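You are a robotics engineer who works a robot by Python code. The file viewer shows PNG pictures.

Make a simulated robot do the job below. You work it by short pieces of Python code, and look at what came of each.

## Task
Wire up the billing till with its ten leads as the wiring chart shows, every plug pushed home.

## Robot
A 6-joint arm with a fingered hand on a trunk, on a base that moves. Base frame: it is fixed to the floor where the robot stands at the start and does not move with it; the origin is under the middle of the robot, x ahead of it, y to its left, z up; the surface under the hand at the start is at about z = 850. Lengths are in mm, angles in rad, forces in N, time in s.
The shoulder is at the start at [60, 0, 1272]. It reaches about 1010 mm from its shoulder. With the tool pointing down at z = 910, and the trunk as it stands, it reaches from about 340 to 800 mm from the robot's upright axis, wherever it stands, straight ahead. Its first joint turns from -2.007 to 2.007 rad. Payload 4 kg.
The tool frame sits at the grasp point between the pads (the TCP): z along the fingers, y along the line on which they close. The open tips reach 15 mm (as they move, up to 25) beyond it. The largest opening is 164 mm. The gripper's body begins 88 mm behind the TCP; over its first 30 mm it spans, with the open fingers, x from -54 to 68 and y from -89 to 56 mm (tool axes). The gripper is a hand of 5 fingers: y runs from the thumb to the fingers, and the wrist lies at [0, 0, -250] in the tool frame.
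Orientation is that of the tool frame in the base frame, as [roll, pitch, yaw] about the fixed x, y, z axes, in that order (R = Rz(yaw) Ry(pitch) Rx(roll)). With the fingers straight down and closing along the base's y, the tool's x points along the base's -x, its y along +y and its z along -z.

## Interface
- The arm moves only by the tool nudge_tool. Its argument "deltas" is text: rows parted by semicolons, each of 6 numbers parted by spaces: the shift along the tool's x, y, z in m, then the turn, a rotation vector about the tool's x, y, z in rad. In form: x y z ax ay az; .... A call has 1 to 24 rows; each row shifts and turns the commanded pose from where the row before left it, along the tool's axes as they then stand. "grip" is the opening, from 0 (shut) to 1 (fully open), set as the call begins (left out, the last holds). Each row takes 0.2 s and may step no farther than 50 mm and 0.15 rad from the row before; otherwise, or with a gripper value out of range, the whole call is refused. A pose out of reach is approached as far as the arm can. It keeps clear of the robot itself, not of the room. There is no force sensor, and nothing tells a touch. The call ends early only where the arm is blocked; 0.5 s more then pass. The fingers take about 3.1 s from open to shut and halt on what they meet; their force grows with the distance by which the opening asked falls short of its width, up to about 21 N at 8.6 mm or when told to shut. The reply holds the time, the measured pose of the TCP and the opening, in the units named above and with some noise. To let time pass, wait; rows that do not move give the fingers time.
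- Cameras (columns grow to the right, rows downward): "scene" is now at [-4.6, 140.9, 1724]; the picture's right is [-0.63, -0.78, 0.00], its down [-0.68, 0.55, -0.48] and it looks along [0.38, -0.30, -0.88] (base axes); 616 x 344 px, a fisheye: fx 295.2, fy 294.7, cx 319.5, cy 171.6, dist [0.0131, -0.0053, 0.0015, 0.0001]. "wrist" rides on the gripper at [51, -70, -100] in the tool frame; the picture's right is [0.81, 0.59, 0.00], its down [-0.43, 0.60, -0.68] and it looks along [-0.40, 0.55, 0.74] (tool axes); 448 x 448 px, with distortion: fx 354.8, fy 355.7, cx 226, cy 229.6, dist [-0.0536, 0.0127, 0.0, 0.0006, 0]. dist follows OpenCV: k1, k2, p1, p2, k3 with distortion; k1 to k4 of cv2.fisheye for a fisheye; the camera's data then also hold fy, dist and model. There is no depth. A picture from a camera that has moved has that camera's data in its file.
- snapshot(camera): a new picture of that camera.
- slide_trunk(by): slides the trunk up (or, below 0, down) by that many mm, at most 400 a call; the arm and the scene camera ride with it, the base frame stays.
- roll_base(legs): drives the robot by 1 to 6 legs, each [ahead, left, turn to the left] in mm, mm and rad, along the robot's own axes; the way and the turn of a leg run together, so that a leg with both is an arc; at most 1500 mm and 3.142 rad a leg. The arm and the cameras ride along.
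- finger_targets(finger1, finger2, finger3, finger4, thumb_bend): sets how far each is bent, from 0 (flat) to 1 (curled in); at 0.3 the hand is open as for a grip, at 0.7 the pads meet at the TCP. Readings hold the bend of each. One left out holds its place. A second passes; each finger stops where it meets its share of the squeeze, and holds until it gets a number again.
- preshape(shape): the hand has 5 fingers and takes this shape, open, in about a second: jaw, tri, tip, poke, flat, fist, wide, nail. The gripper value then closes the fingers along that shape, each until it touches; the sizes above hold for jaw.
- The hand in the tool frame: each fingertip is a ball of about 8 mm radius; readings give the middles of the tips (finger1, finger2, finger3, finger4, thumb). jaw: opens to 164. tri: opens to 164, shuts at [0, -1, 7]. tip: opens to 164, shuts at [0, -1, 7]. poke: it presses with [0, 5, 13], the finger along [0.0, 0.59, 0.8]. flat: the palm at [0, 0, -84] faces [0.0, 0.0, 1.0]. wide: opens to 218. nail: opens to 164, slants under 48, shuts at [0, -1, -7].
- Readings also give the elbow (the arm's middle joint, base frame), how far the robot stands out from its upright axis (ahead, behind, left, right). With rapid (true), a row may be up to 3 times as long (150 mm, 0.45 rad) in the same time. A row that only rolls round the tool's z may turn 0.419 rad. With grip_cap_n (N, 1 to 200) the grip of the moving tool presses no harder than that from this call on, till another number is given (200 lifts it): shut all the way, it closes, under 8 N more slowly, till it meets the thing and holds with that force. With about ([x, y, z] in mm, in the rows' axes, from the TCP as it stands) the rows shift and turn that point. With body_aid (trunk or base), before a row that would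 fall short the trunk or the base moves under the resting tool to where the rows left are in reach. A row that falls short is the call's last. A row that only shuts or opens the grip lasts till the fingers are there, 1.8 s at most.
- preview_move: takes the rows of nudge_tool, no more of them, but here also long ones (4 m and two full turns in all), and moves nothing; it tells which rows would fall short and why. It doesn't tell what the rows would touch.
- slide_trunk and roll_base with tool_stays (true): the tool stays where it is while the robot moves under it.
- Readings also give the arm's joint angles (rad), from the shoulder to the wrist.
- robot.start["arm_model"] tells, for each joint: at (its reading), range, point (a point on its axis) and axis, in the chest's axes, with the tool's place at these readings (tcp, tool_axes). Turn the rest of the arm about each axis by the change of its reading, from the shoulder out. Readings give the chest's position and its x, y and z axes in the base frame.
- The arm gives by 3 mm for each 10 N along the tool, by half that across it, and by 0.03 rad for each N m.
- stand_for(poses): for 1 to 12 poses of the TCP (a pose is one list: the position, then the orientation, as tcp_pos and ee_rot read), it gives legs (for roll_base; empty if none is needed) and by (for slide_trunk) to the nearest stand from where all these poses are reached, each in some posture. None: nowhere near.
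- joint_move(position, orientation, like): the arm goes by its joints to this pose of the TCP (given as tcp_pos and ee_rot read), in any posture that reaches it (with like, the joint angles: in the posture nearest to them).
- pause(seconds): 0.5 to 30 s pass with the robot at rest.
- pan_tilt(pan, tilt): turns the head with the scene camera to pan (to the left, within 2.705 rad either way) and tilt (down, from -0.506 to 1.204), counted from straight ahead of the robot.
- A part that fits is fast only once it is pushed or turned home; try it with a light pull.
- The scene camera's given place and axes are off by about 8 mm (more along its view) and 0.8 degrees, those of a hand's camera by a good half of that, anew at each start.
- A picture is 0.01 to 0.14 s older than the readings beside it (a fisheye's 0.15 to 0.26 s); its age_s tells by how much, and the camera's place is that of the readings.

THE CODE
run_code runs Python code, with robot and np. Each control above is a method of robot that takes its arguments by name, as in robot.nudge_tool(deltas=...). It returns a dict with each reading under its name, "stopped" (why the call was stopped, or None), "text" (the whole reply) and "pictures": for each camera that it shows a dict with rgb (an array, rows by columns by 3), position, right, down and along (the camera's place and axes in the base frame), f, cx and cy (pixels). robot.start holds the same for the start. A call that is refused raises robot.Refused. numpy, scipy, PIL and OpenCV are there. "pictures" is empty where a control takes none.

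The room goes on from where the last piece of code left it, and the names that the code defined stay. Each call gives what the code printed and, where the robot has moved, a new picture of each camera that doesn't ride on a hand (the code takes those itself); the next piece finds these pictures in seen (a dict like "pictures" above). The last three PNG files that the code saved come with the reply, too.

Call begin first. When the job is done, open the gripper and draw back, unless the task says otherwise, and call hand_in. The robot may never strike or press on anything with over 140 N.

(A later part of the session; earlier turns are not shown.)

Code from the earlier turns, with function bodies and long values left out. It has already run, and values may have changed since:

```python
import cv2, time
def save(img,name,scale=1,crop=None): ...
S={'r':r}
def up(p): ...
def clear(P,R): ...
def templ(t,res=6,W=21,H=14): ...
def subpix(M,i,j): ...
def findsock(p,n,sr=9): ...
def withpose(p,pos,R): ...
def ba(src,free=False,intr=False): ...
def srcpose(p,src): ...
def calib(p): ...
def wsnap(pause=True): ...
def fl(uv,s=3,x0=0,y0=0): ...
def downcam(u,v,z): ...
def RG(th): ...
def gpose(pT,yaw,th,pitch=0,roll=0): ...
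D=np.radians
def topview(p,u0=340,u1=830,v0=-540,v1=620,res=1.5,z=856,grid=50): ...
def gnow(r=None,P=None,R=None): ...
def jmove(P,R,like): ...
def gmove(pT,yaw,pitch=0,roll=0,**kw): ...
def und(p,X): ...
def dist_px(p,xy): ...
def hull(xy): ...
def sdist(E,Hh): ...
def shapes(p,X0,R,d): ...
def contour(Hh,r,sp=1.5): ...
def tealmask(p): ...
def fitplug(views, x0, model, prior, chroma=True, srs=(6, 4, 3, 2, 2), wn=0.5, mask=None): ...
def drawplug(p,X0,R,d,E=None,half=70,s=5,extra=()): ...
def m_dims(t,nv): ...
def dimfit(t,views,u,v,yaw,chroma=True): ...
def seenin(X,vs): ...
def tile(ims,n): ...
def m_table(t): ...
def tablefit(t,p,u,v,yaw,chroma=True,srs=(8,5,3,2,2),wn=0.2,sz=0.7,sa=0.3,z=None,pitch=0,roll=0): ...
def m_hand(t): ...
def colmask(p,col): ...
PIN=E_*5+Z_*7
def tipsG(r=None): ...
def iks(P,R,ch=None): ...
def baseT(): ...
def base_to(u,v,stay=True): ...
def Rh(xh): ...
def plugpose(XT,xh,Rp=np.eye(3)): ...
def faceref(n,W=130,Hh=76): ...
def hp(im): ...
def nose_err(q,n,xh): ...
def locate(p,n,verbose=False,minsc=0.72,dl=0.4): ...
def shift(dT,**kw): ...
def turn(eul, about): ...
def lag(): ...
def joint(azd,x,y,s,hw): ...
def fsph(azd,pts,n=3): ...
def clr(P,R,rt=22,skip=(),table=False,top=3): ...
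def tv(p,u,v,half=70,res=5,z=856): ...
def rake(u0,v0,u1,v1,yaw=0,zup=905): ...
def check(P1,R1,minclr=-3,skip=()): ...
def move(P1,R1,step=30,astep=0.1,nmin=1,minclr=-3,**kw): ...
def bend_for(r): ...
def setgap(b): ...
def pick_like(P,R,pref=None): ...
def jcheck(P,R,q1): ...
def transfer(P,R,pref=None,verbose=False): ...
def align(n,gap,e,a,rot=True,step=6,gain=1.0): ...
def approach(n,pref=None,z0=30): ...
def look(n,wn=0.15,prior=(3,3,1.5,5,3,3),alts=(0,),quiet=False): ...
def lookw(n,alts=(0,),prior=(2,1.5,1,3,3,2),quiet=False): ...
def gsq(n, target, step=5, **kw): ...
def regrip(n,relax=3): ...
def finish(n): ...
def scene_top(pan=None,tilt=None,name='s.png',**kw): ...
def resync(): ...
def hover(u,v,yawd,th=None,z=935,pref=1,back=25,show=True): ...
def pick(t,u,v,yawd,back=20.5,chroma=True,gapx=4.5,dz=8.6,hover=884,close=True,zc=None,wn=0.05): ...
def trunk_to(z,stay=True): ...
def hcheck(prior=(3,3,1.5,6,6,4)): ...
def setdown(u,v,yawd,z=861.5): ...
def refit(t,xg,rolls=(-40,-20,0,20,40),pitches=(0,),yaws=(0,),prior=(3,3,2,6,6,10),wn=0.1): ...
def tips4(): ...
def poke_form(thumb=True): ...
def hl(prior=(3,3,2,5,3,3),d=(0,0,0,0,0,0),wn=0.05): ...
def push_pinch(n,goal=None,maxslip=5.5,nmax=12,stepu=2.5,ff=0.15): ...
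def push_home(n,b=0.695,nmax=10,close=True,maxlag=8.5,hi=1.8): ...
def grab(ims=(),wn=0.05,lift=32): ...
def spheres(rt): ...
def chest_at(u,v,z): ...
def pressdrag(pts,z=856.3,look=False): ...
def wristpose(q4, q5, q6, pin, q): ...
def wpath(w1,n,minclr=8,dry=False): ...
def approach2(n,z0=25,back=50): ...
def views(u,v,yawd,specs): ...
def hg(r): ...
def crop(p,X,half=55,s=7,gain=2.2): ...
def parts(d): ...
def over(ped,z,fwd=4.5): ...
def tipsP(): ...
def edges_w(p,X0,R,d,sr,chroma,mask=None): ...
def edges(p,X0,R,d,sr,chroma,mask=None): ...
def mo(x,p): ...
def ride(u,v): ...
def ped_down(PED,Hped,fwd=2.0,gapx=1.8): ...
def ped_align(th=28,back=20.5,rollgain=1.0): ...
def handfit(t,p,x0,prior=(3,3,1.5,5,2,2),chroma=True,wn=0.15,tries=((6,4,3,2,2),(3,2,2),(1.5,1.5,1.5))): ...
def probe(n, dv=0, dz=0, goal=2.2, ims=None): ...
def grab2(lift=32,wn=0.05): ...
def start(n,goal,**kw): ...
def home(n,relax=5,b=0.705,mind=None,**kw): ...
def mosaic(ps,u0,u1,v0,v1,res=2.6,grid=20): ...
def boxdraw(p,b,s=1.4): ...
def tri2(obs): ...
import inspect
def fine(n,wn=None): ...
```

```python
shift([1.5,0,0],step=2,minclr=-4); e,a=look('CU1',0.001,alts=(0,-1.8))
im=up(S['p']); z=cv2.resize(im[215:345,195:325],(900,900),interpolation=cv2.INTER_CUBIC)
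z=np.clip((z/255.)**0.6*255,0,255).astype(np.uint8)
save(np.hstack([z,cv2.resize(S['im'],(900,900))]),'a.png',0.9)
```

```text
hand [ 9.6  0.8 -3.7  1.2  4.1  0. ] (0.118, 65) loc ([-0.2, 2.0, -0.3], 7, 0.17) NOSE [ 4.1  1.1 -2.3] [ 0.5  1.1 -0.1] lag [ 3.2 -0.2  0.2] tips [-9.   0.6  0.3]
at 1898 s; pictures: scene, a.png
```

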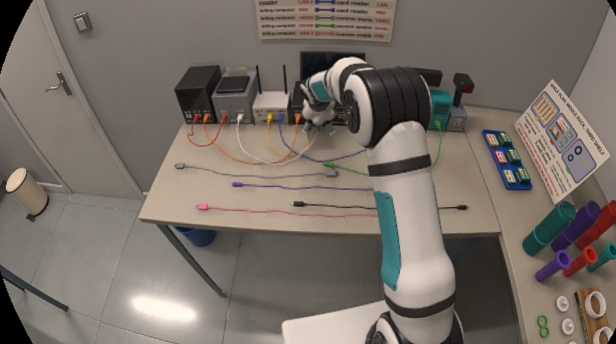

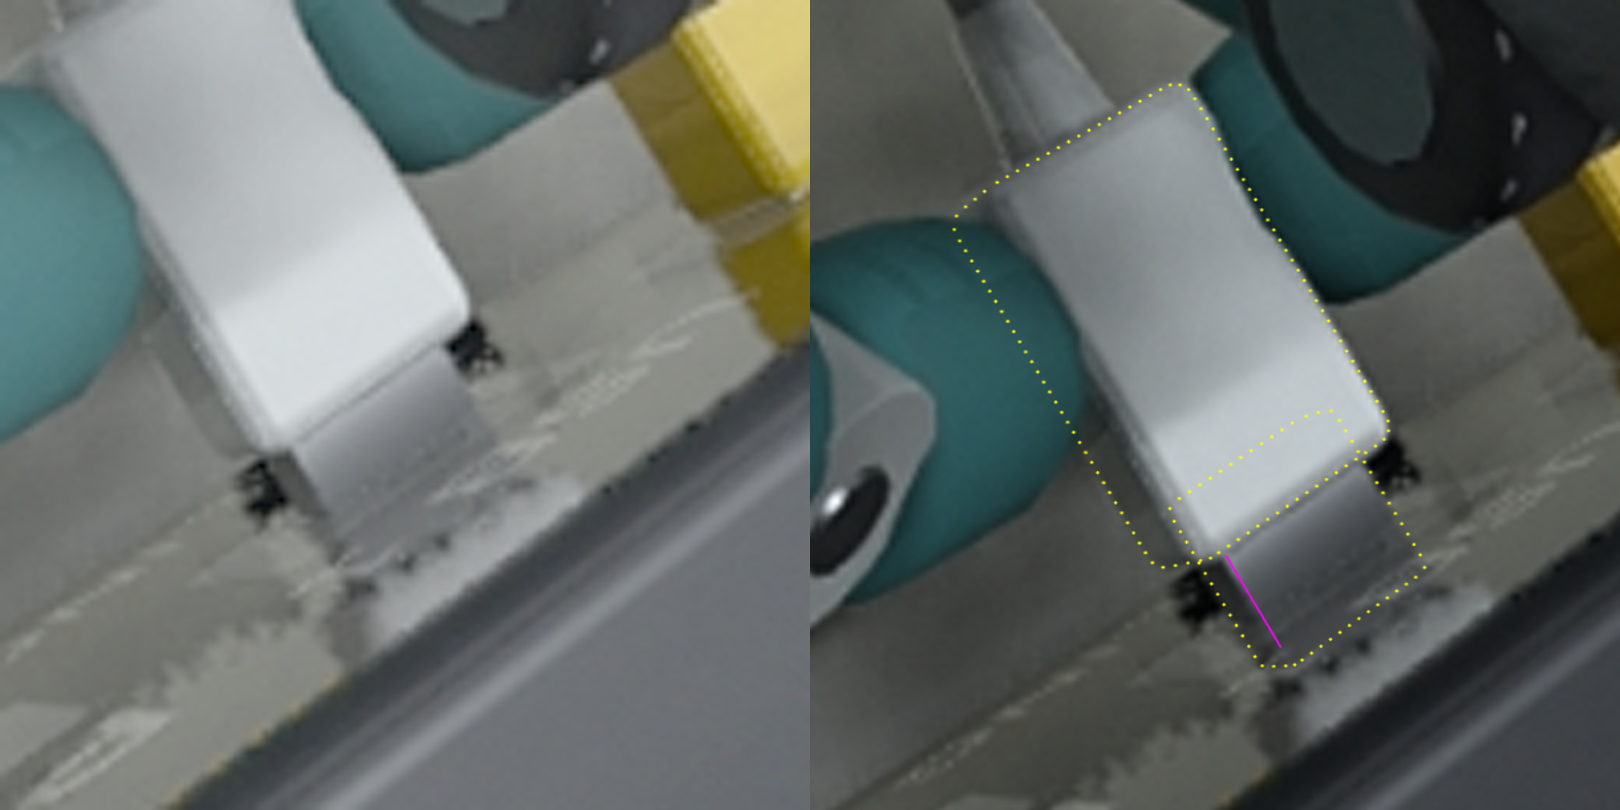

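```python
S['depth']=4.3
home('CU1',relax=5,b=0.70,mind=2.8)
```

```text
hand [20.7 -0.2 -2.7  1.   4.9  0.1] (0.145, 103) loc ([1.2, 0.6, -0.0], 10, 0.13) NOSE [ 4.2  0.9 -1.4] [ 0.4  1.8 -0. ] lag [ 1.1 -1.1  0.7] tips [-2.9  0.7  1.3] 38.9
hand [36.1  0.3 -1.1  1.7  1.5  0. ] (0.174, 110) loc ([0.7, 0.3, -0.9], 9, 0.17) NOSE [ 4.5  0.8 -1.7] [ 1.8  1.5 -0. ] lag [-0.3 -1.2  0.9] tips [0.2 0.8 1.1] 39.3
hand [36.   0.1 -0.6 -0.2 -1.   0.1] (0.17, 93) loc ([0.7, 0.3, -0.8], 9, 0.16) NOSE [ 4.2  0.2 -0.7] [-0.2 -1.  -0. ] lag [-0.1 -1.2  0.9] tips [-1.7 -0.4 -1.1] 17.9
hand [33.8  0.1 -0.5  0.2 -1.2  0.1] (0.15, 96) loc ([1.0, 1.1, -0.7], 9, 0.12) NOSE [ 4.   0.4 -0.9] [ 0.2 -1.1 -0. ] lag [ 0.9 -1.3  1.7] tips [-3.5 -0.2 -1.6] 17.8
hand [31.5  0.7 -2.5  1.3  0.9  0.1] (0.136, 92) loc ([0.3, 1.1, -0.2], 9, 0.14) NOSE [ 4.2  0.5 -1.1] [ 1.4  1.  -0. ] lag [ 1.3 -0.6  0.3] tips [-5.1 -0.5 -1.8] 17.0
hand [30.1  0.7 -2.4  1.7  1.1  0.2] (0.12, 93) loc ([0.3, 1.2, 0.3], 9, 0.12) NOSE [ 4.3  0.6 -1.2] [1.8 1.3 0. ] lag [ 2.9 -0.3  0.3] tips [-5.3 -0.8 -2.2] 16.4
hand [31.5 -0.  -0.3  0.2  2.7  0.2] (0.244, 82) loc ([1.0, 0.3, -0.4], 10, 0.14) NOSE [ 8.4  0.4 -0.9] [0.3 3.  0. ] lag [ 3.1 -0.5  1.6] tips [-5.   1.4 -2.2] 18.2
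hand [30.3  0.4 -0.7 -1.2  0.   0.2] (0.193, 79) loc ([0.6, 0.5, -0.8], 9, 0.15) NOSE [ 9.3  0.9 -1.9] [-1.1  0.3 -0. ] lag [ 3.1 -0.6  1.7] tips [-4.5  1.4 -2.2] 18.3
hand [30.   0.5 -0.7 -1.  -0.3  0.2] (0.17, 84) loc ([0.6, 0.4, -0.7], 9, 0.14) NOSE [ 9.4  0.8 -1.8] [-0.9  0.1 -0. ] lag [ 4.8 -0.8  1.7] tips [-4.4  1.6 -2.5] 17.7
3
at 1915 s; pictures: scene, a.png, b.png
```

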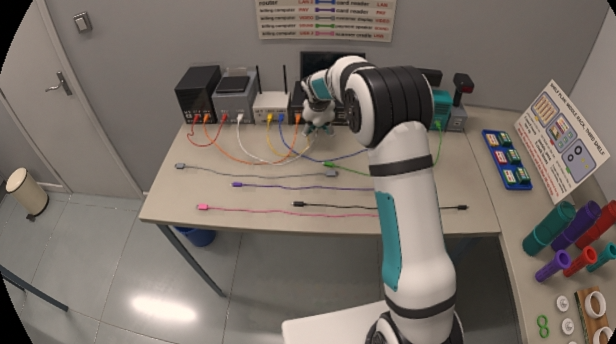

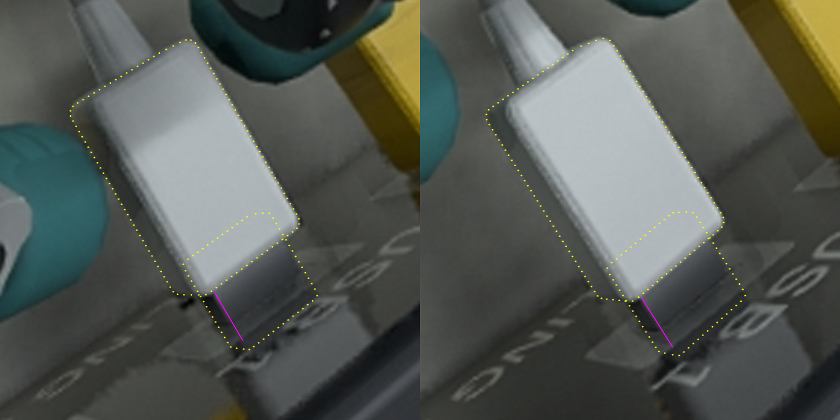

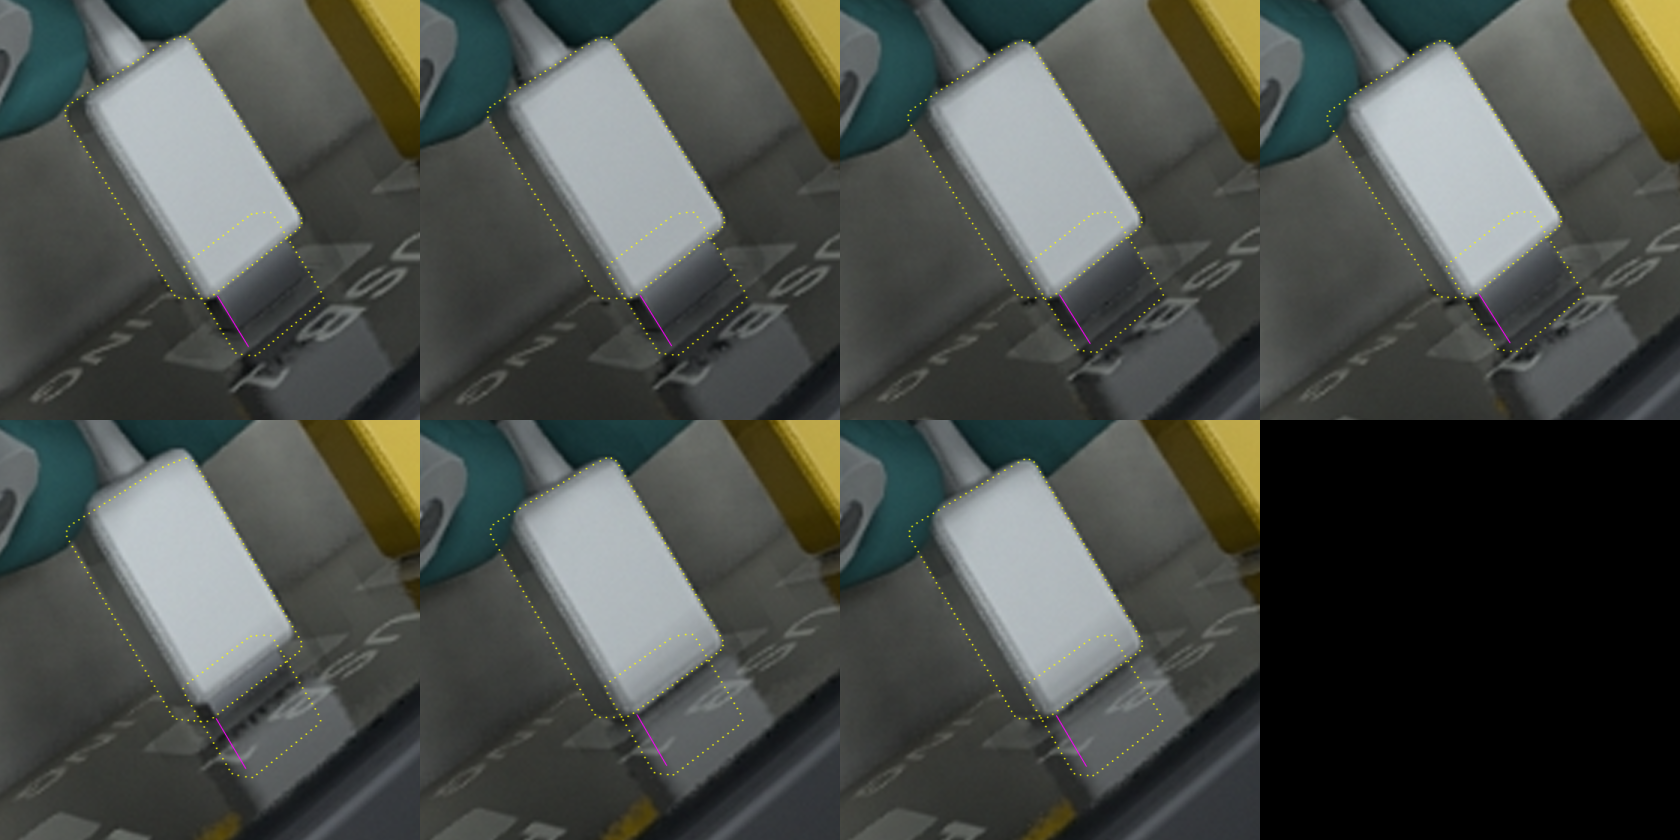

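```python
shift([1.5,0,0],step=2,minclr=-5); e,a=lookw('CU1')
finish('CU1')
shift([-40,0,10],step=25)
trunk_to(1170); resync()
gmove([660,-200,1000],D(-40))
scene_top(u0=340,u1=830,v0=-460,v1=400,res=1.7)
print(S['r']['joint angles'])
```

```text
hand [28.4  0.7 -0.8  0.1 -0.5  0.2] (0.162, 88) loc ([1.3, 0.9, -0.3], 8, 0.16) NOSE [ 9.5  0.9 -1.8] [ 0.1 -0.1  0. ] lag [ 4.5 -0.5  1.7] tips [-5.7  1.2 -3.2] 17.7
hand [37.7  0.1 -6.3 -0.2 -0.1  0. ] (0.156, 102) loc ([0.7, 0.9, -0.4], 9, 0.14) NOSE [ 9.7  0.9 -1.7] [-0.1 -0.2 -0. ] lag [ 0.6 -1.1  1.3] tips [ 0.4  0.4 -0.3] 33.5
FINAL depth 9.7 of 8.9
[0.215, 0.419, 0.0, 1.911, -0.696, 0.527, -1.854]
at 1929 s; pictures: scene, c.png, s.png
```

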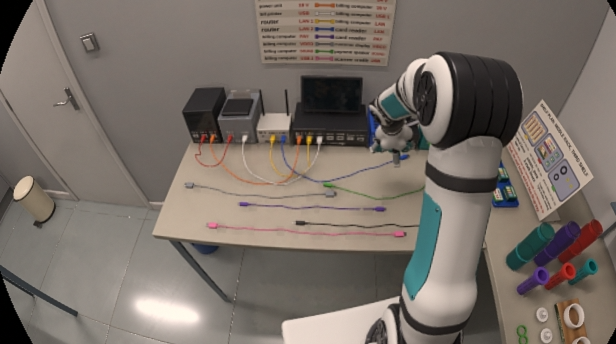

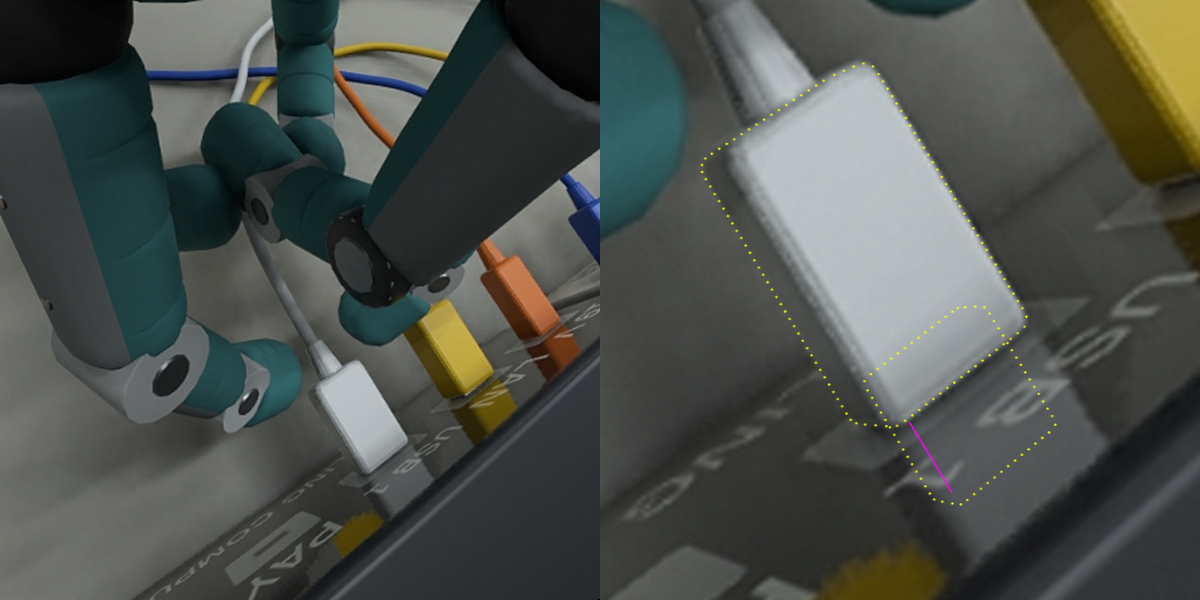

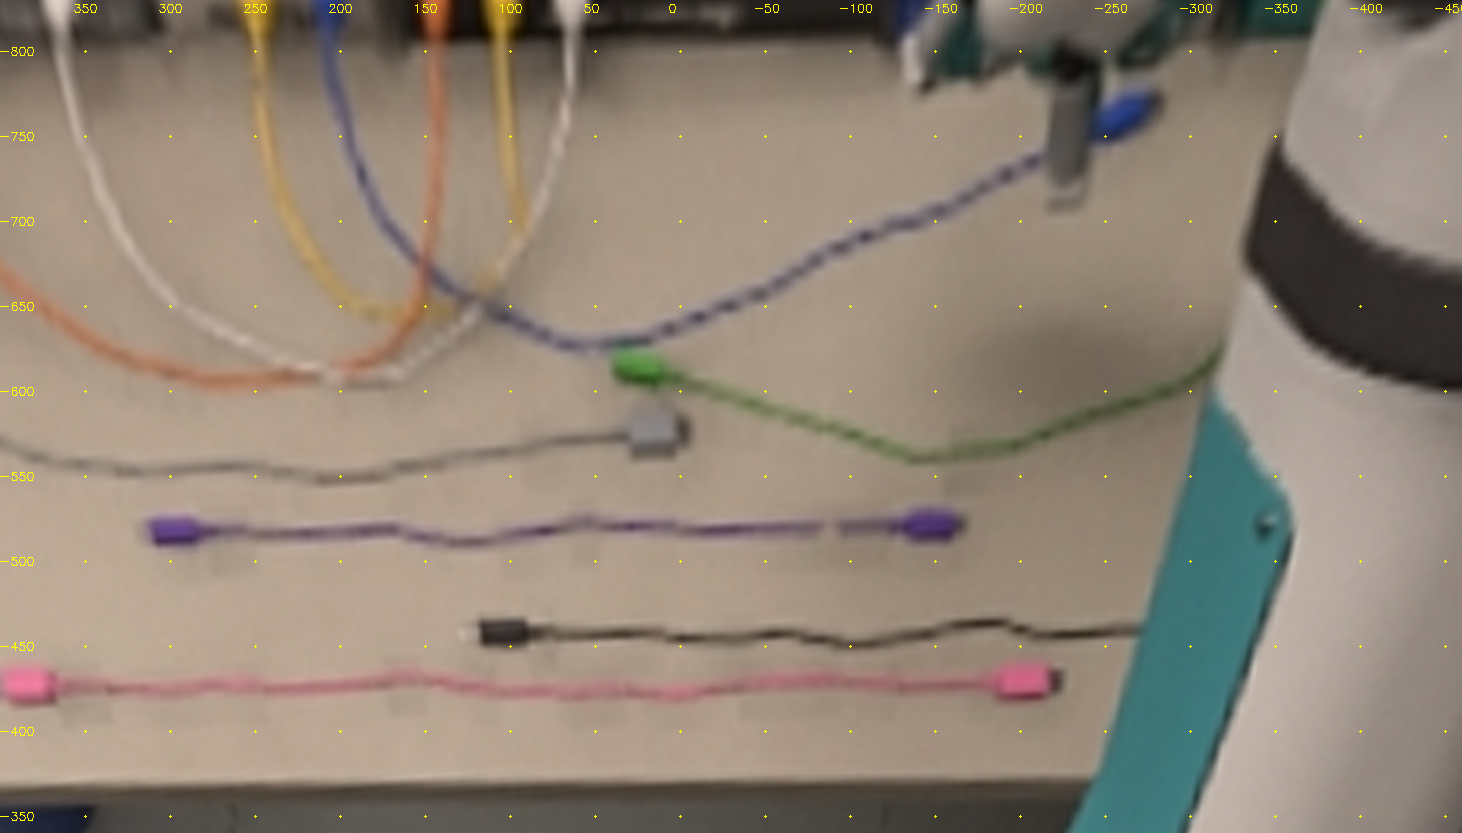

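```python
gmove([620,-200,1000],D(-40))
ride(2,150)
hover(612,34,78,th=29,z=935,show=False)
print(S['r']['joint angles'])
rake(622,-22,655,-10,yaw=D(78),zup=900)
setgap(0.55); gmove([607,5,925],D(78)); p=wsnap(); save(tv(p,610,20,70,5),'a.png')
```

```text
base (array([  1.871, 149.098]), -0.005) [0.211, 0.337, 0.0, 2.042, -0.759, 0.496, -1.775]
clear at pick [(9.0, 'c2', 'table'), (9.0, 'c3', 'table')]
to [0.74 0.74 0.   1.57 0.56 1.06 0.95] (83.5, 'c3', 'table') 927 
[0.74, 0.738, 0.0, 1.576, 0.565, 1.056, 0.946]
at 1951 s; pictures: scene, a.png
```

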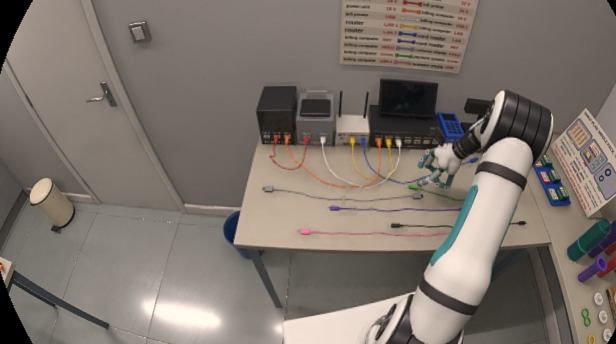

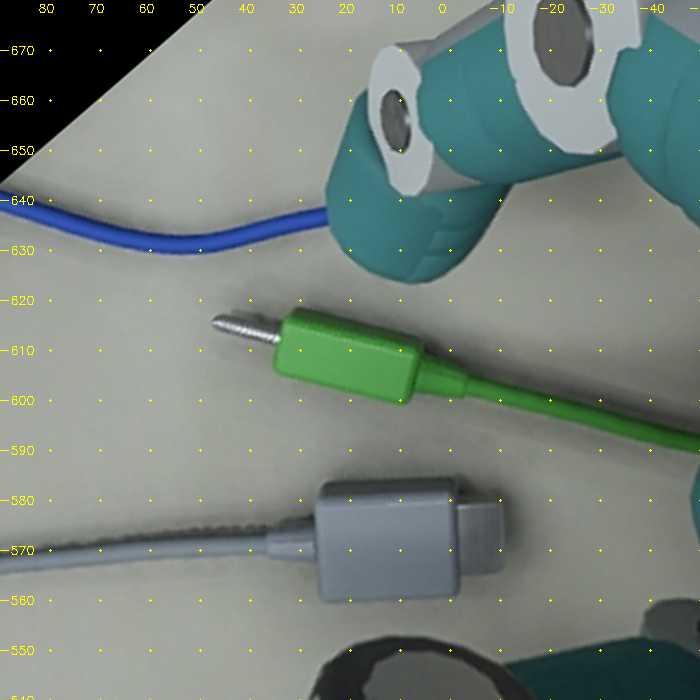

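```python
for rt in (9,16):
    s=spheres(rt)
    for k in ('f1','f4'):
        X=(s[k][:,:3]-PIN)@RG(S['th']).T; print(rt,k,np.c_[X,s[k][:,3]].round(1)[:8].tolist(), len(X))
```

```text
9 f1 [[-1.9, -8.6, -1.1, 8.5], [-3.2, -13.8, 4.7, 8.8], [-4.5, -19.0, 10.5, 9.2], [-5.7, -24.3, 16.3, 9.5], [-9.4, -28.8, 26.0, 10.2], [-13.1, -33.4, 35.8, 10.8], [-16.8, -38.0, 45.6, 11.5], [-25.1, -38.0, 60.4, 12.7]] 10
9 f4 [[-1.9, 8.6, -1.1, 8.5], [-3.2, 13.8, 4.7, 8.8], [-4.5, 19.0, 10.5, 9.2], [-5.7, 24.3, 16.3, 9.5], [-9.4, 28.8, 26.0, 10.2], [-13.1, 33.4, 35.8, 10.8], [-16.8, 38.0, 45.6, 11.5], [-25.1, 38.0, 60.4, 12.7]] 10
16 f1 [[-0.0, -15.2, -0.0, 8.5], [-1.3, -20.4, 5.8, 8.8], [-2.6, -25.7, 11.5, 9.2], [-3.8, -30.9, 17.3, 9.5], [-7.5, -35.5, 27.1, 10.2], [-11.2, -40.1, 36.8, 10.8], [-14.9, -44.7, 46.6, 11.5], [-23.8, -42.5, 61.1, 12.7]] 10
16 f4 [[-0.0, 15.2, -0.0, 8.5], [-1.3, 20.4, 5.8, 8.8], [-2.6, 25.7, 11.5, 9.2], [-3.8, 30.9, 17.3, 9.5], [-7.5, 35.5, 27.1, 10.2], [-11.2, 40.1, 36.8, 10.8], [-14.9, 44.7, 46.6, 11.5], [-23.8, 42.5, 61.1, 12.7]] 10
at 1951 s; pictures: none, as the robot has not moved
```

```python
src=inspect.getsource(pick).replace("zc=None,wn=0.05)","zc=None,wn=0.05,slide=0)").replace("; gmove(pin+[0,0,z],yaw,step=5); p=wsnap()","""
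    if slide:
        f2=np.array([np.cos(yaw),np.sin(yaw),0]); gmove(pin-slide*f2+[0,0,zh],yaw,step=10); gmove(pin-slide*f2+[0,0,z+0.8],yaw,step=5); gmove(pin+[0,0,z+0.8],yaw,step=4)
    gmove(pin+[0,0,z],yaw,step=5); p=wsnap()""")
import linecache
def defsrc(src,name):
    fn='<gen %s %d>'%(name,len(linecache.cache)); linecache.cache[fn]=(len(src),None,src.splitlines(True),fn); exec(compile(src,fn,'exec'),globals())
defsrc(src,'pick')
pick('snd',612,34,78,back=20.5,dz=8.6,gapx=2.0,close=False,wn=0.3,slide=32)
```

```text
table [612.9  33.3 856.8  75.9   0.   -0. ] (135, 0.182)
low [ 18.9   0.6 -15.9  -0.    0.   -0. ] (119, 0.184, 67)
down 859.2 [21.1 -0.7 -2.9  0.3  0.   0. ] (127, 0.157, 71) [[-0.3, -15.9, 1.2], [-0.0, 14.4, 0.4]]
at 1961 s; pictures: scene, b.png
```

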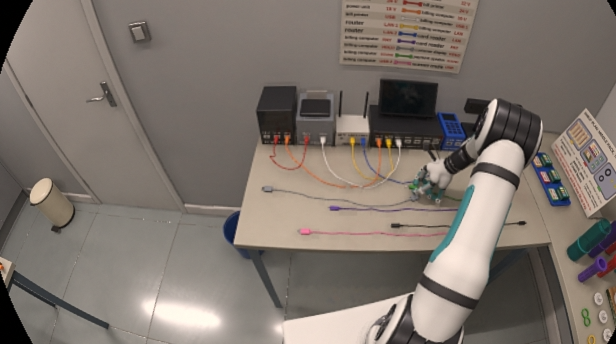

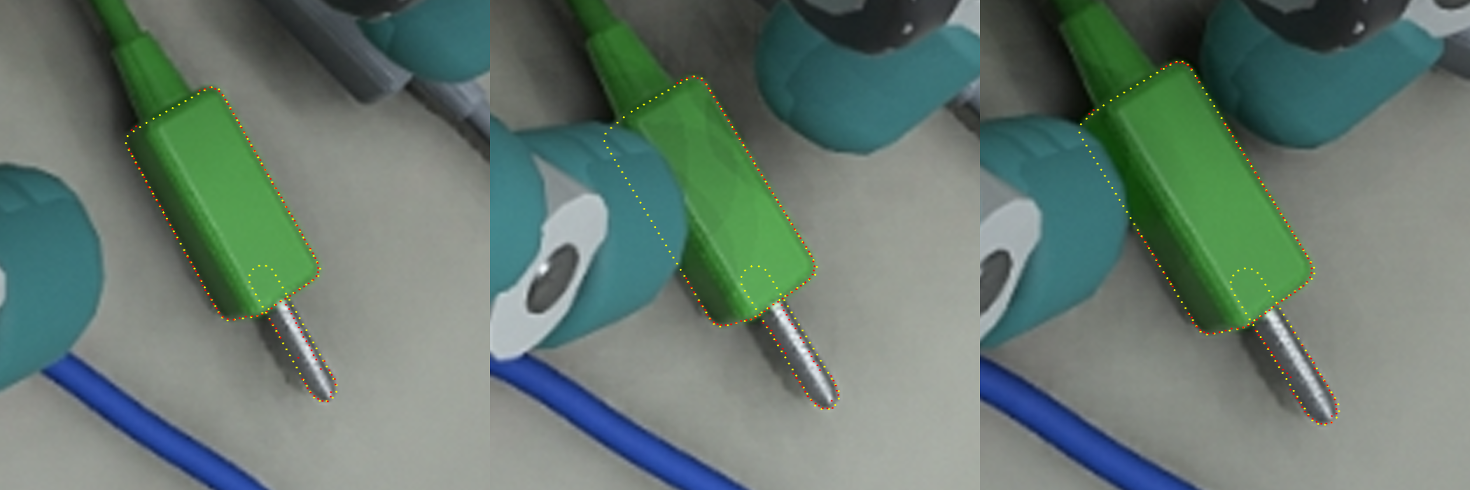

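```python
shift([0,0,-0.6],step=2); im=hl(d=(0,0,0.6,0,0,0),wn=0.3,prior=(3,3,1.5,4,.2,.2))
grab2(36,0.3)
```

```text
hand [21.2 -0.7 -2.8  0.2  0.   0. ] (0.177, 82) [[-0.4, -15.3, -0.0], [0.0, 16.2, -0.9]] tips over centre 2.3 gap 31.5 z 860.5
refit [17.2 -0.8 -3.   0.4  2.8  1.3] (117, 0.153, 61) [[-4.9, -10.5, 0.2], [-5.3, 11.4, 1.4]]
[[-22.3, -9.5, 2.3], [-22.6, 12.4, 3.0]]
at 1968 s; pictures: scene, a.png
```

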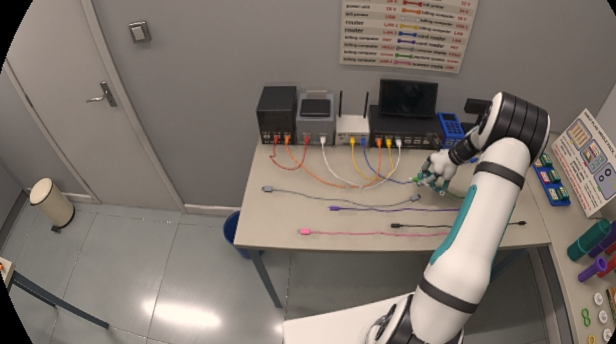

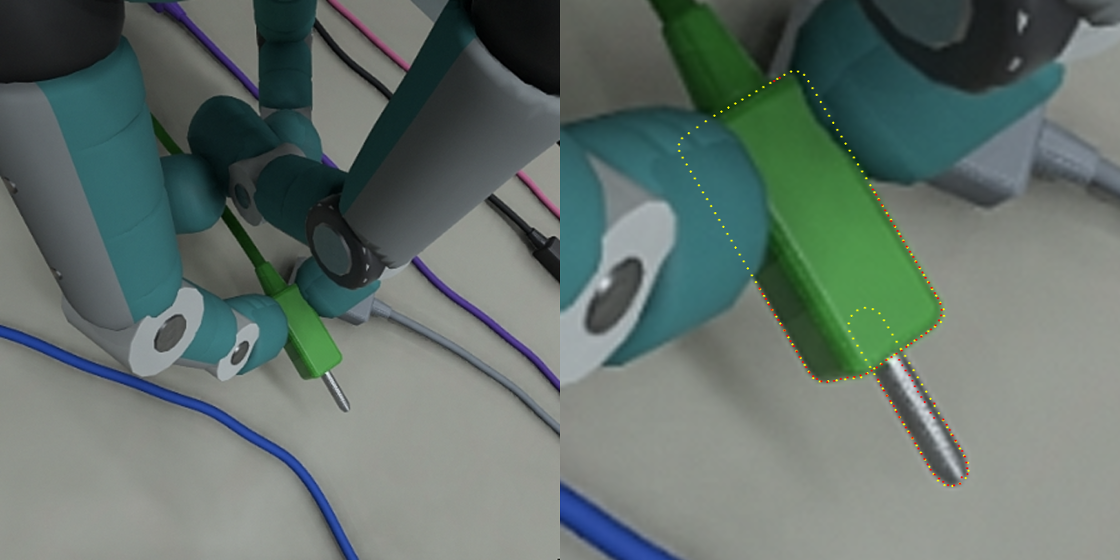

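```python
gmove([630,20,915],D(55),step=15); gmove([670,0,922],D(25),step=15); gmove([700,-45,922],D(3),step=15)
print(S['r']['joint angles'])
trunk_to(1060); resync()
start('CSND',14.3-4.8)
```

```text
[0.644, 0.681, 0.0, 1.719, 0.675, 0.349, 2.096]
hand [17.2 -0.6 -2.8  1.1  2.6  0.9] (117, 0.105, 65)
hand [17.2 -0.6 -2.9  1.   2.7  0.9] (0.128, 65) loc ([0.1, 1.0, 0.0], 9, 0.17) NOSE [-20.6   1.6  -0.7] [-0.2  0.4  0.9] lag [ 0.5 -1.6  0.4] tips [-5.1  0.5  0.8]
hand [17.2 -0.6 -2.9  1.   2.6  0.9] (0.114, 66) loc ([-0.1, 2.0, 0.4], 11, 0.15) NOSE [-9.8 -0.2  0.6] [-0.2 -0.1  0.4] lag [ 0.3 -1.5 -0.2] tips [-5.1  0.5  0.8]
hand [17.2 -0.6 -2.9  1.   2.4  0.9] (0.107, 67) loc ([0.4, 2.2, 0.0], 10, 0.17) NOSE [-2.2  0.4 -0.2] [-0.3 -0.4  0.4] lag [ 0.  -1.9  0.2] tips [-5.1  0.5  0.8]
[0.613, 0.679, 0.0, 1.497, 0.4, 0.464, 2.484]
hand [17.2 -0.6 -2.8  1.   2.1  0.8] (0.101, 67) loc ([-0.3, 1.6, -0.1], 10, 0.15) NOSE [ 0.6 -0.1  0.2] [-0.2 -0.6  0.4] lag [-0.3 -1.7 -0. ] tips [-5.1  0.5  0.8]
hand [17.  -0.1 -2.6  2.1  1.5  0.5] (0.106, 64) loc ([0.0, 1.8, 0.4], 10, 0.13) NOSE [2.6 0.1 0.1] [ 0.9 -1.2 -0. ] lag [-0.  -1.1  0.4] tips [-5.1  0.5  0.8]
hand [15.7 -0.1 -3.1  2.4  2.   1.2] (0.111, 62) loc ([-0.8, 1.5, 0.4], 10, 0.14) NOSE [ 3.7 -0.1  0.8] [ 1.2 -0.7  0.7] lag [ 0.2 -0.5 -0.2] tips [-5.4  0.5  0.2]
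hand [14.9 -0.1 -3.6  2.6  2.7  0.9] (0.116, 63) loc ([1.1, 2.2, -0.3], 10, 0.14) NOSE [4.4 0.1 0.4] [1.3 0.1 0.3] lag [ 1.2 -0.2 -0. ] tips [-6.   0.8 -0.1]
hand [14.4 -0.4 -4.   1.8  3.6  1.2] (0.118, 60) loc ([0.0, 0.8, -0.0], 10, 0.15) NOSE [6.9 0.  0.7] [0.6 0.9 0.8] lag [ 0.7 -0.1 -0.7] tips [-6.7 -0.  -0.2]
hand [14.  -0.8 -4.1  0.8  3.9  1.1] (0.111, 60) loc ([-0.2, 0.6, 0.5], 9, 0.16) NOSE [8.  0.2 0.1] [-0.5  1.2  0.7] lag [ 1.7 -0.8 -0.5] tips [-6.7 -0.  -0.2]
hand [12.6 -0.5 -4.   1.6  3.1  0.9] (0.13, 58) loc ([-0.2, 0.5, -1.2], 7, 0.16) NOSE [ 8.8  0.4 -0.2] [0.3 0.4 0.4] lag [ 2.  -0.5 -0.2] tips [-7.7  0.5  0.1]
hand [11.7 -0.5 -4.   1.4  2.6  0.7] (0.13, 56) loc ([-0.2, 1.1, -0.2], 8, 0.12) NOSE [ 9.2  0.3 -0.2] [ 0.1 -0.   0.2] lag [ 3.2 -0.5 -0.1] tips [-8.6 -0.2 -0.3]
hand [10.9 -0.5 -4.   1.5  2.7  1. ] (0.117, 57) loc ([-0.6, 1.2, -0.3], 7, 0.13) NOSE [ 9.7  0.4 -0.3] [0.2 0.1 0.6] lag [ 3.4 -0.5  0.2] tips [-10.   -0.5  -0.7]
slip 1.4
at 1991 s; pictures: scene, a.png, b.png
```

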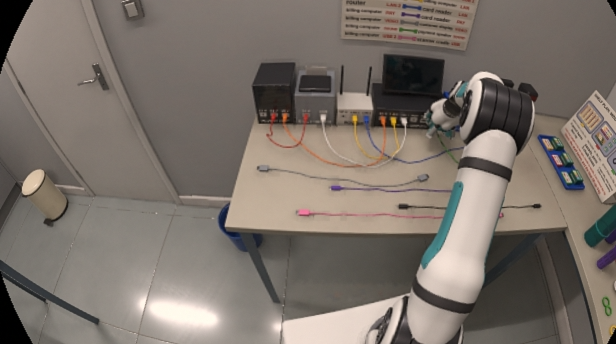

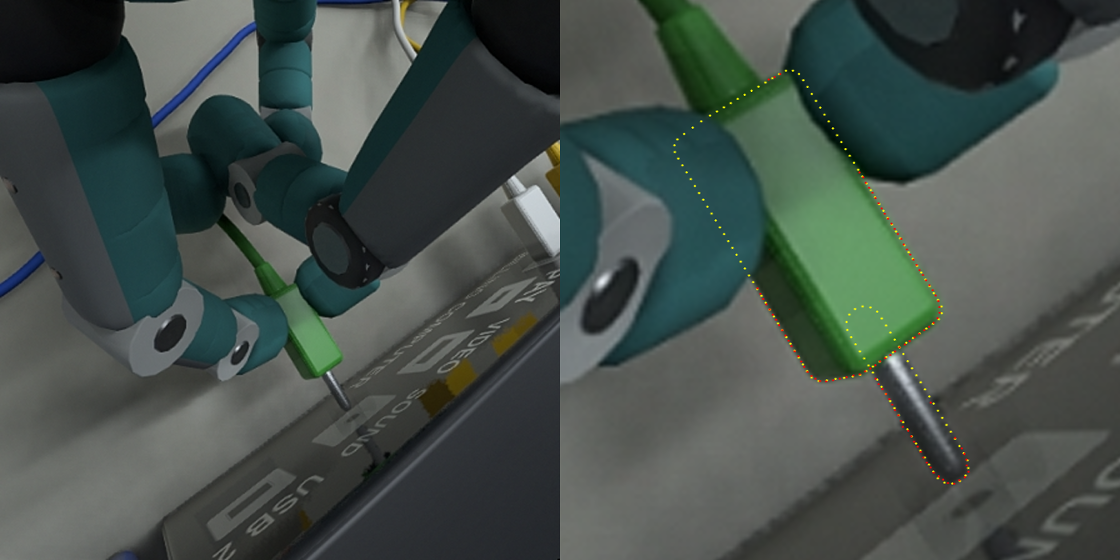

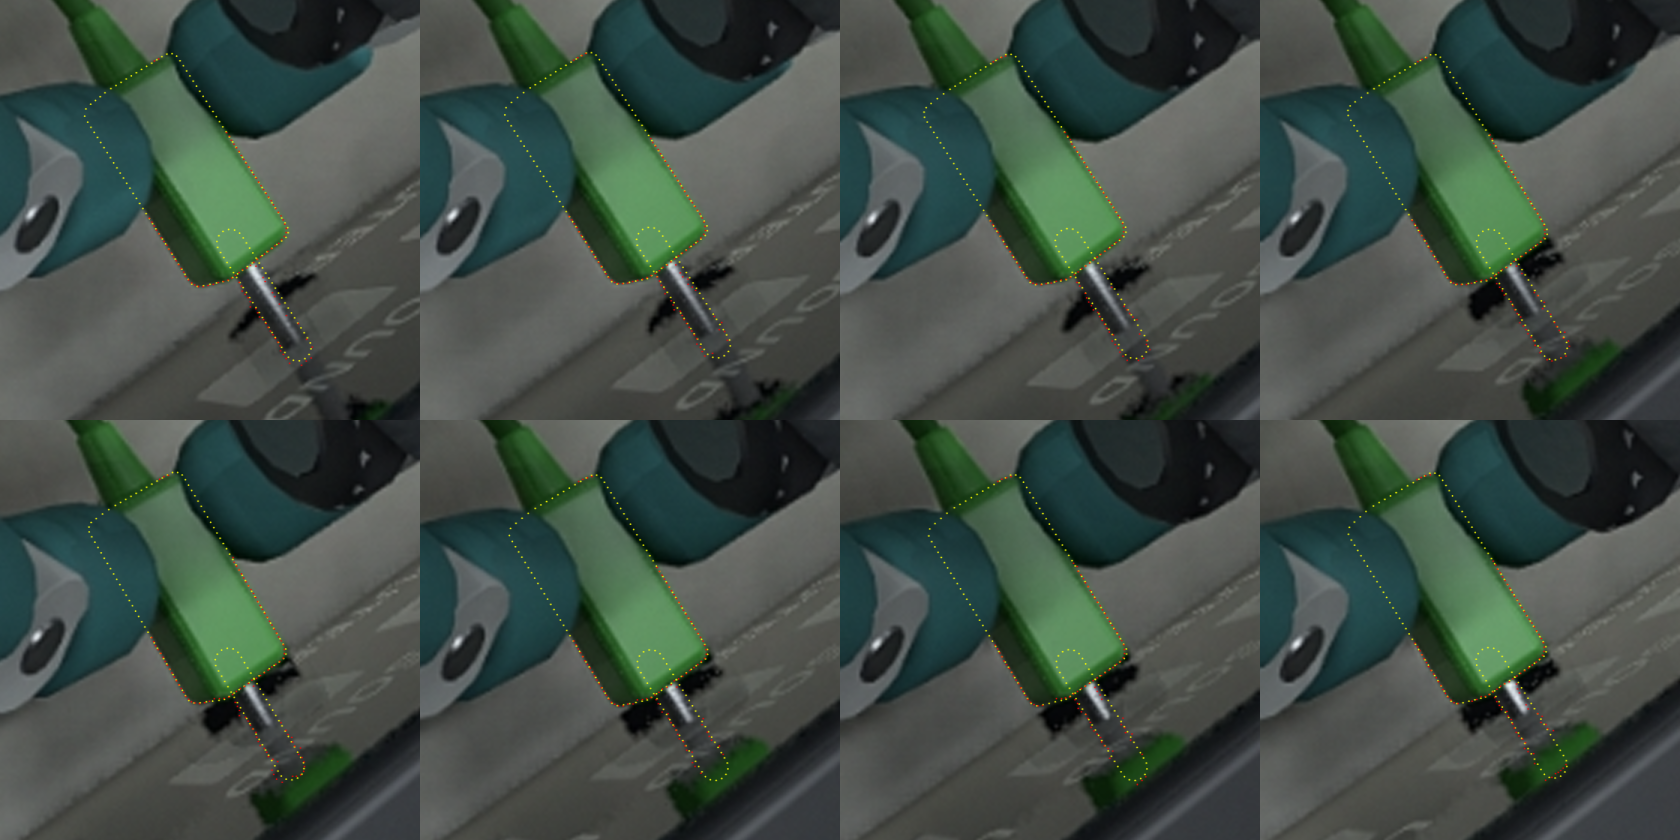

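```python
home('CSND',relax=5,b=0.705)
```

```text
hand [20.6 -0.9 -4.1  0.9  2.   0.9] (0.144, 82) loc ([-0.2, 1.0, -0.0], 9, 0.14) NOSE [9.8 0.2 0.2] [-0.3 -0.7  0.5] lag [-0.  -1.   0.3] tips [-0.5  0.5  0.4] 30.8
hand [36.9  1.   0.5 -0.5 -0.4  0.6] (0.132, 116) loc ([-0.0, 1.9, 0.1], 9, 0.17) NOSE [9.9 0.2 0.1] [-0.4 -0.7  0.6] lag [-0.2 -0.3  0.9] tips [-0.5  0.5  0.4] 30.8
hand [36.9 -0.  -0.1 -0.6 -0.6  0.7] (0.139, 113) loc ([-0.1, 1.6, -0.5], 8, 0.14) NOSE [9.9 0.2 0.2] [-0.5 -0.9  0.7] lag [-0.2 -0.5  0.8] tips [-0.5  0.5  0.4] 30.8
hand [37.  -0.6 -0.4  1.8 -1.   0.9] (0.137, 114) loc ([-0.1, 1.6, -0.6], 8, 0.14) NOSE [9.8 0.3 0. ] [ 1.9 -1.3  1. ] lag [-0.  -0.6  0.7] tips [-1.6 -0.5 -1.2] 17.0
hand [32.9  0.3  1.1 -1.3 -0.5 -0.3] (0.125, 96) loc ([-0.3, 1.4, -0.4], 9, 0.17) NOSE [ 9.6 -0.   0.5] [-1.2 -0.6 -0.2] lag [ 1.2 -0.9  1.8] tips [-1.2  2.4 -0.7] 17.6
hand [31.6  0.6 -0.5  1.9 -0.4  1.2] (0.109, 93) loc ([0.6, 0.2, -0.4], 9, 0.15) NOSE [ 9.8  0.4 -0.2] [ 2.  -0.2  1.3] lag [ 2.7 -0.5  1.1] tips [-0.5  0.2 -0.8] 17.9
hand [28.8 -0.  -1.3  1.3 -1.4  1.5] (0.12, 88) loc ([-0.1, 2.0, -0.4], 8, 0.15) NOSE [9.9 0.2 0.1] [ 1.3 -1.3  1.6] lag [ 2.8 -0.6  0.7] tips [-3.3  0.  -2.5] 18.3
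hand [27.4  0.2 -1.   0.  -1.  -0.3] (0.136, 83) loc ([-0.5, 0.9, -1.3], 9, 0.17) NOSE [10.1  0.   0.6] [ 0.1 -0.8 -0.2] lag [ 4.2 -0.1  1.3] tips [-3.6  1.8 -2.6] 19.1
hand [27.6  0.2 -0.7  0.1 -0.3 -1.8] (0.129, 83) loc ([1.0, 1.4, 0.1], 9, 0.17) NOSE [13.9 -0.1  0.9] [ 0.2 -0.1 -1.7] lag [3.7 0.1 1.5] tips [-3.5  1.7 -2.2] 17.5
hand [27.   0.3 -1.1  0.2 -0.1 -1.9] (0.136, 79) loc ([-1.0, 0.5, -0.6], 8, 0.13) NOSE [14.  -0.1  0.8] [ 0.3  0.3 -1.7] lag [4.9 0.2 1.5] tips [-3.8  1.8 -2.4] 17.8
hand [24.6 -1.7 -0.7  1.4  0.  -1.4] (0.12, 84) loc ([-0.3, 1.9, -0.2], 7, 0.15) NOSE [14.2  0.1  0.5] [ 1.5  0.3 -1.1] lag [ 4.3 -1.6  2.3] tips [-6.2 -1.2 -1.9] 19.8
3
at 2010 s; pictures: scene, a.png, b.png
```

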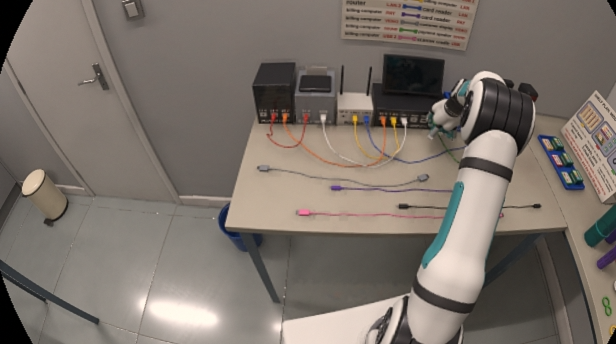

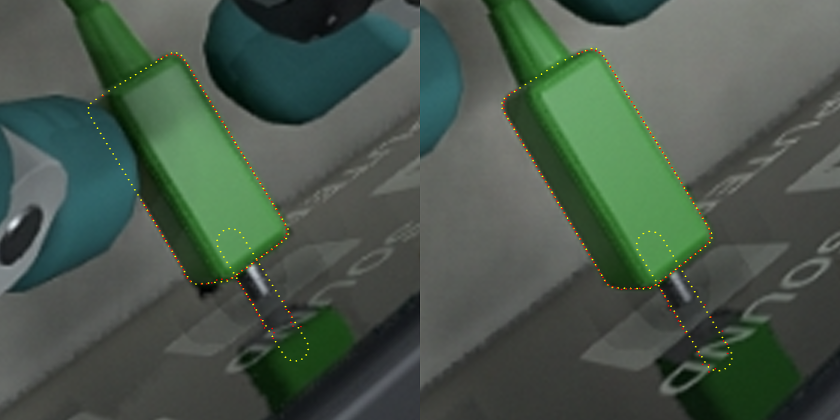

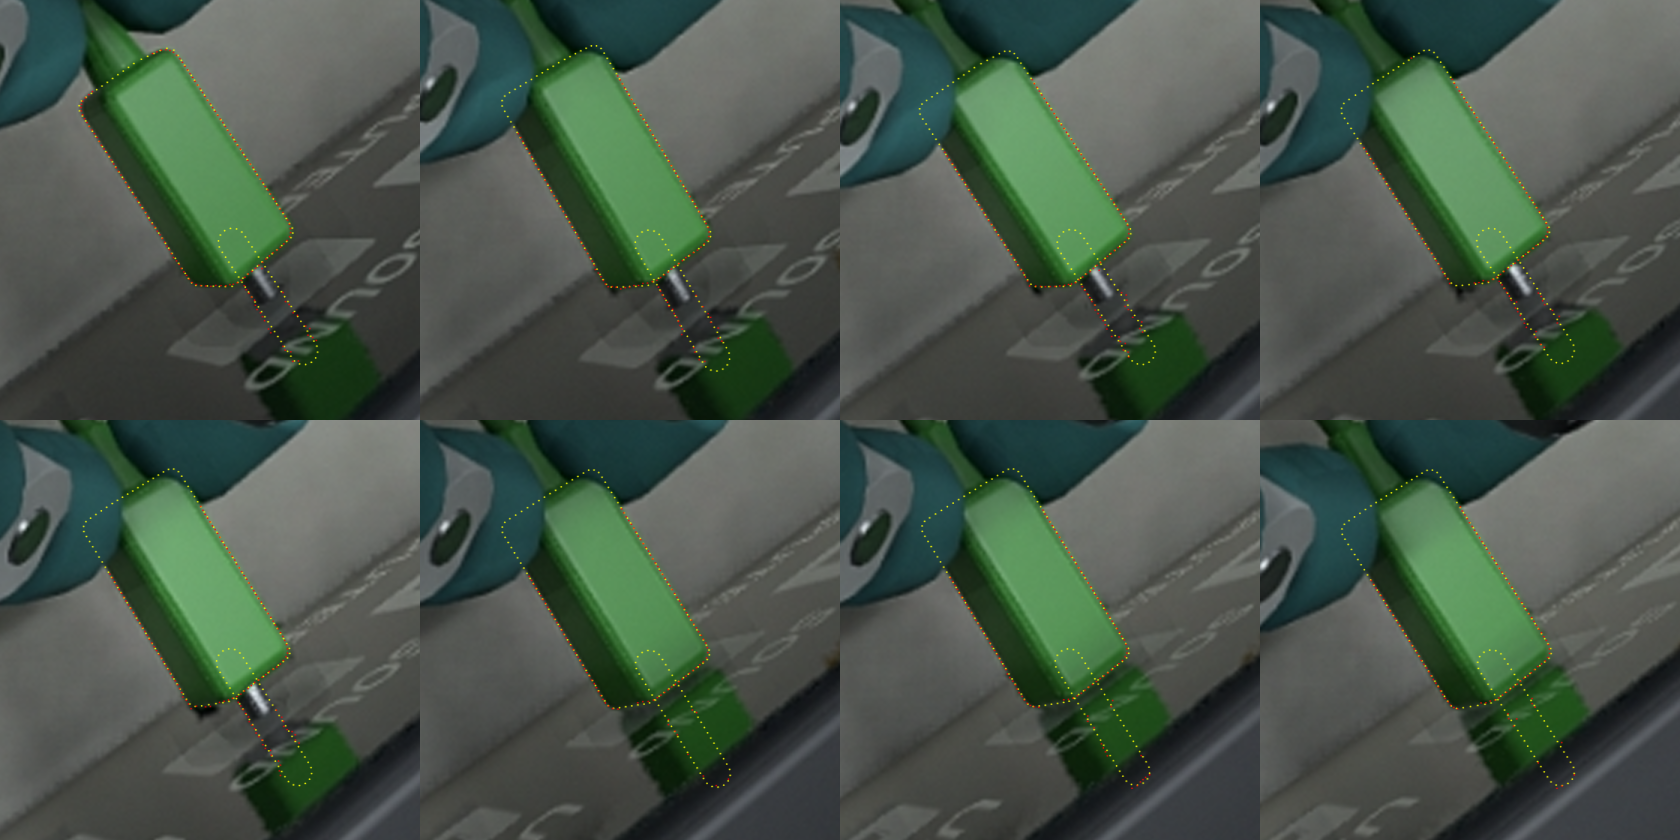

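```python
finish('CSND')
shift([-40,0,10],step=25)
trunk_to(1170); resync()
gmove([620,120,1000],D(30))
scene_top(u0=340,u1=830,v0=-460,v1=400,res=1.7)
print(S['r']['joint angles'])
```

```text
hand [33.2 -0.3 -8.   0.9  0.4 -1. ] (0.136, 98) loc ([0.7, 1.2, 0.2], 9, 0.14) NOSE [14.3  0.2  0.2] [ 1.   0.4 -0.9] lag [-0.2 -0.4  0.4] tips [ 0.4  0.  -0. ] 34.7
FINAL depth 14.3 of 14.3
[0.483, 0.333, 0.0, 2.035, 0.756, 0.513, 1.765]
at 2022 s; pictures: scene, c.png, s.png
```

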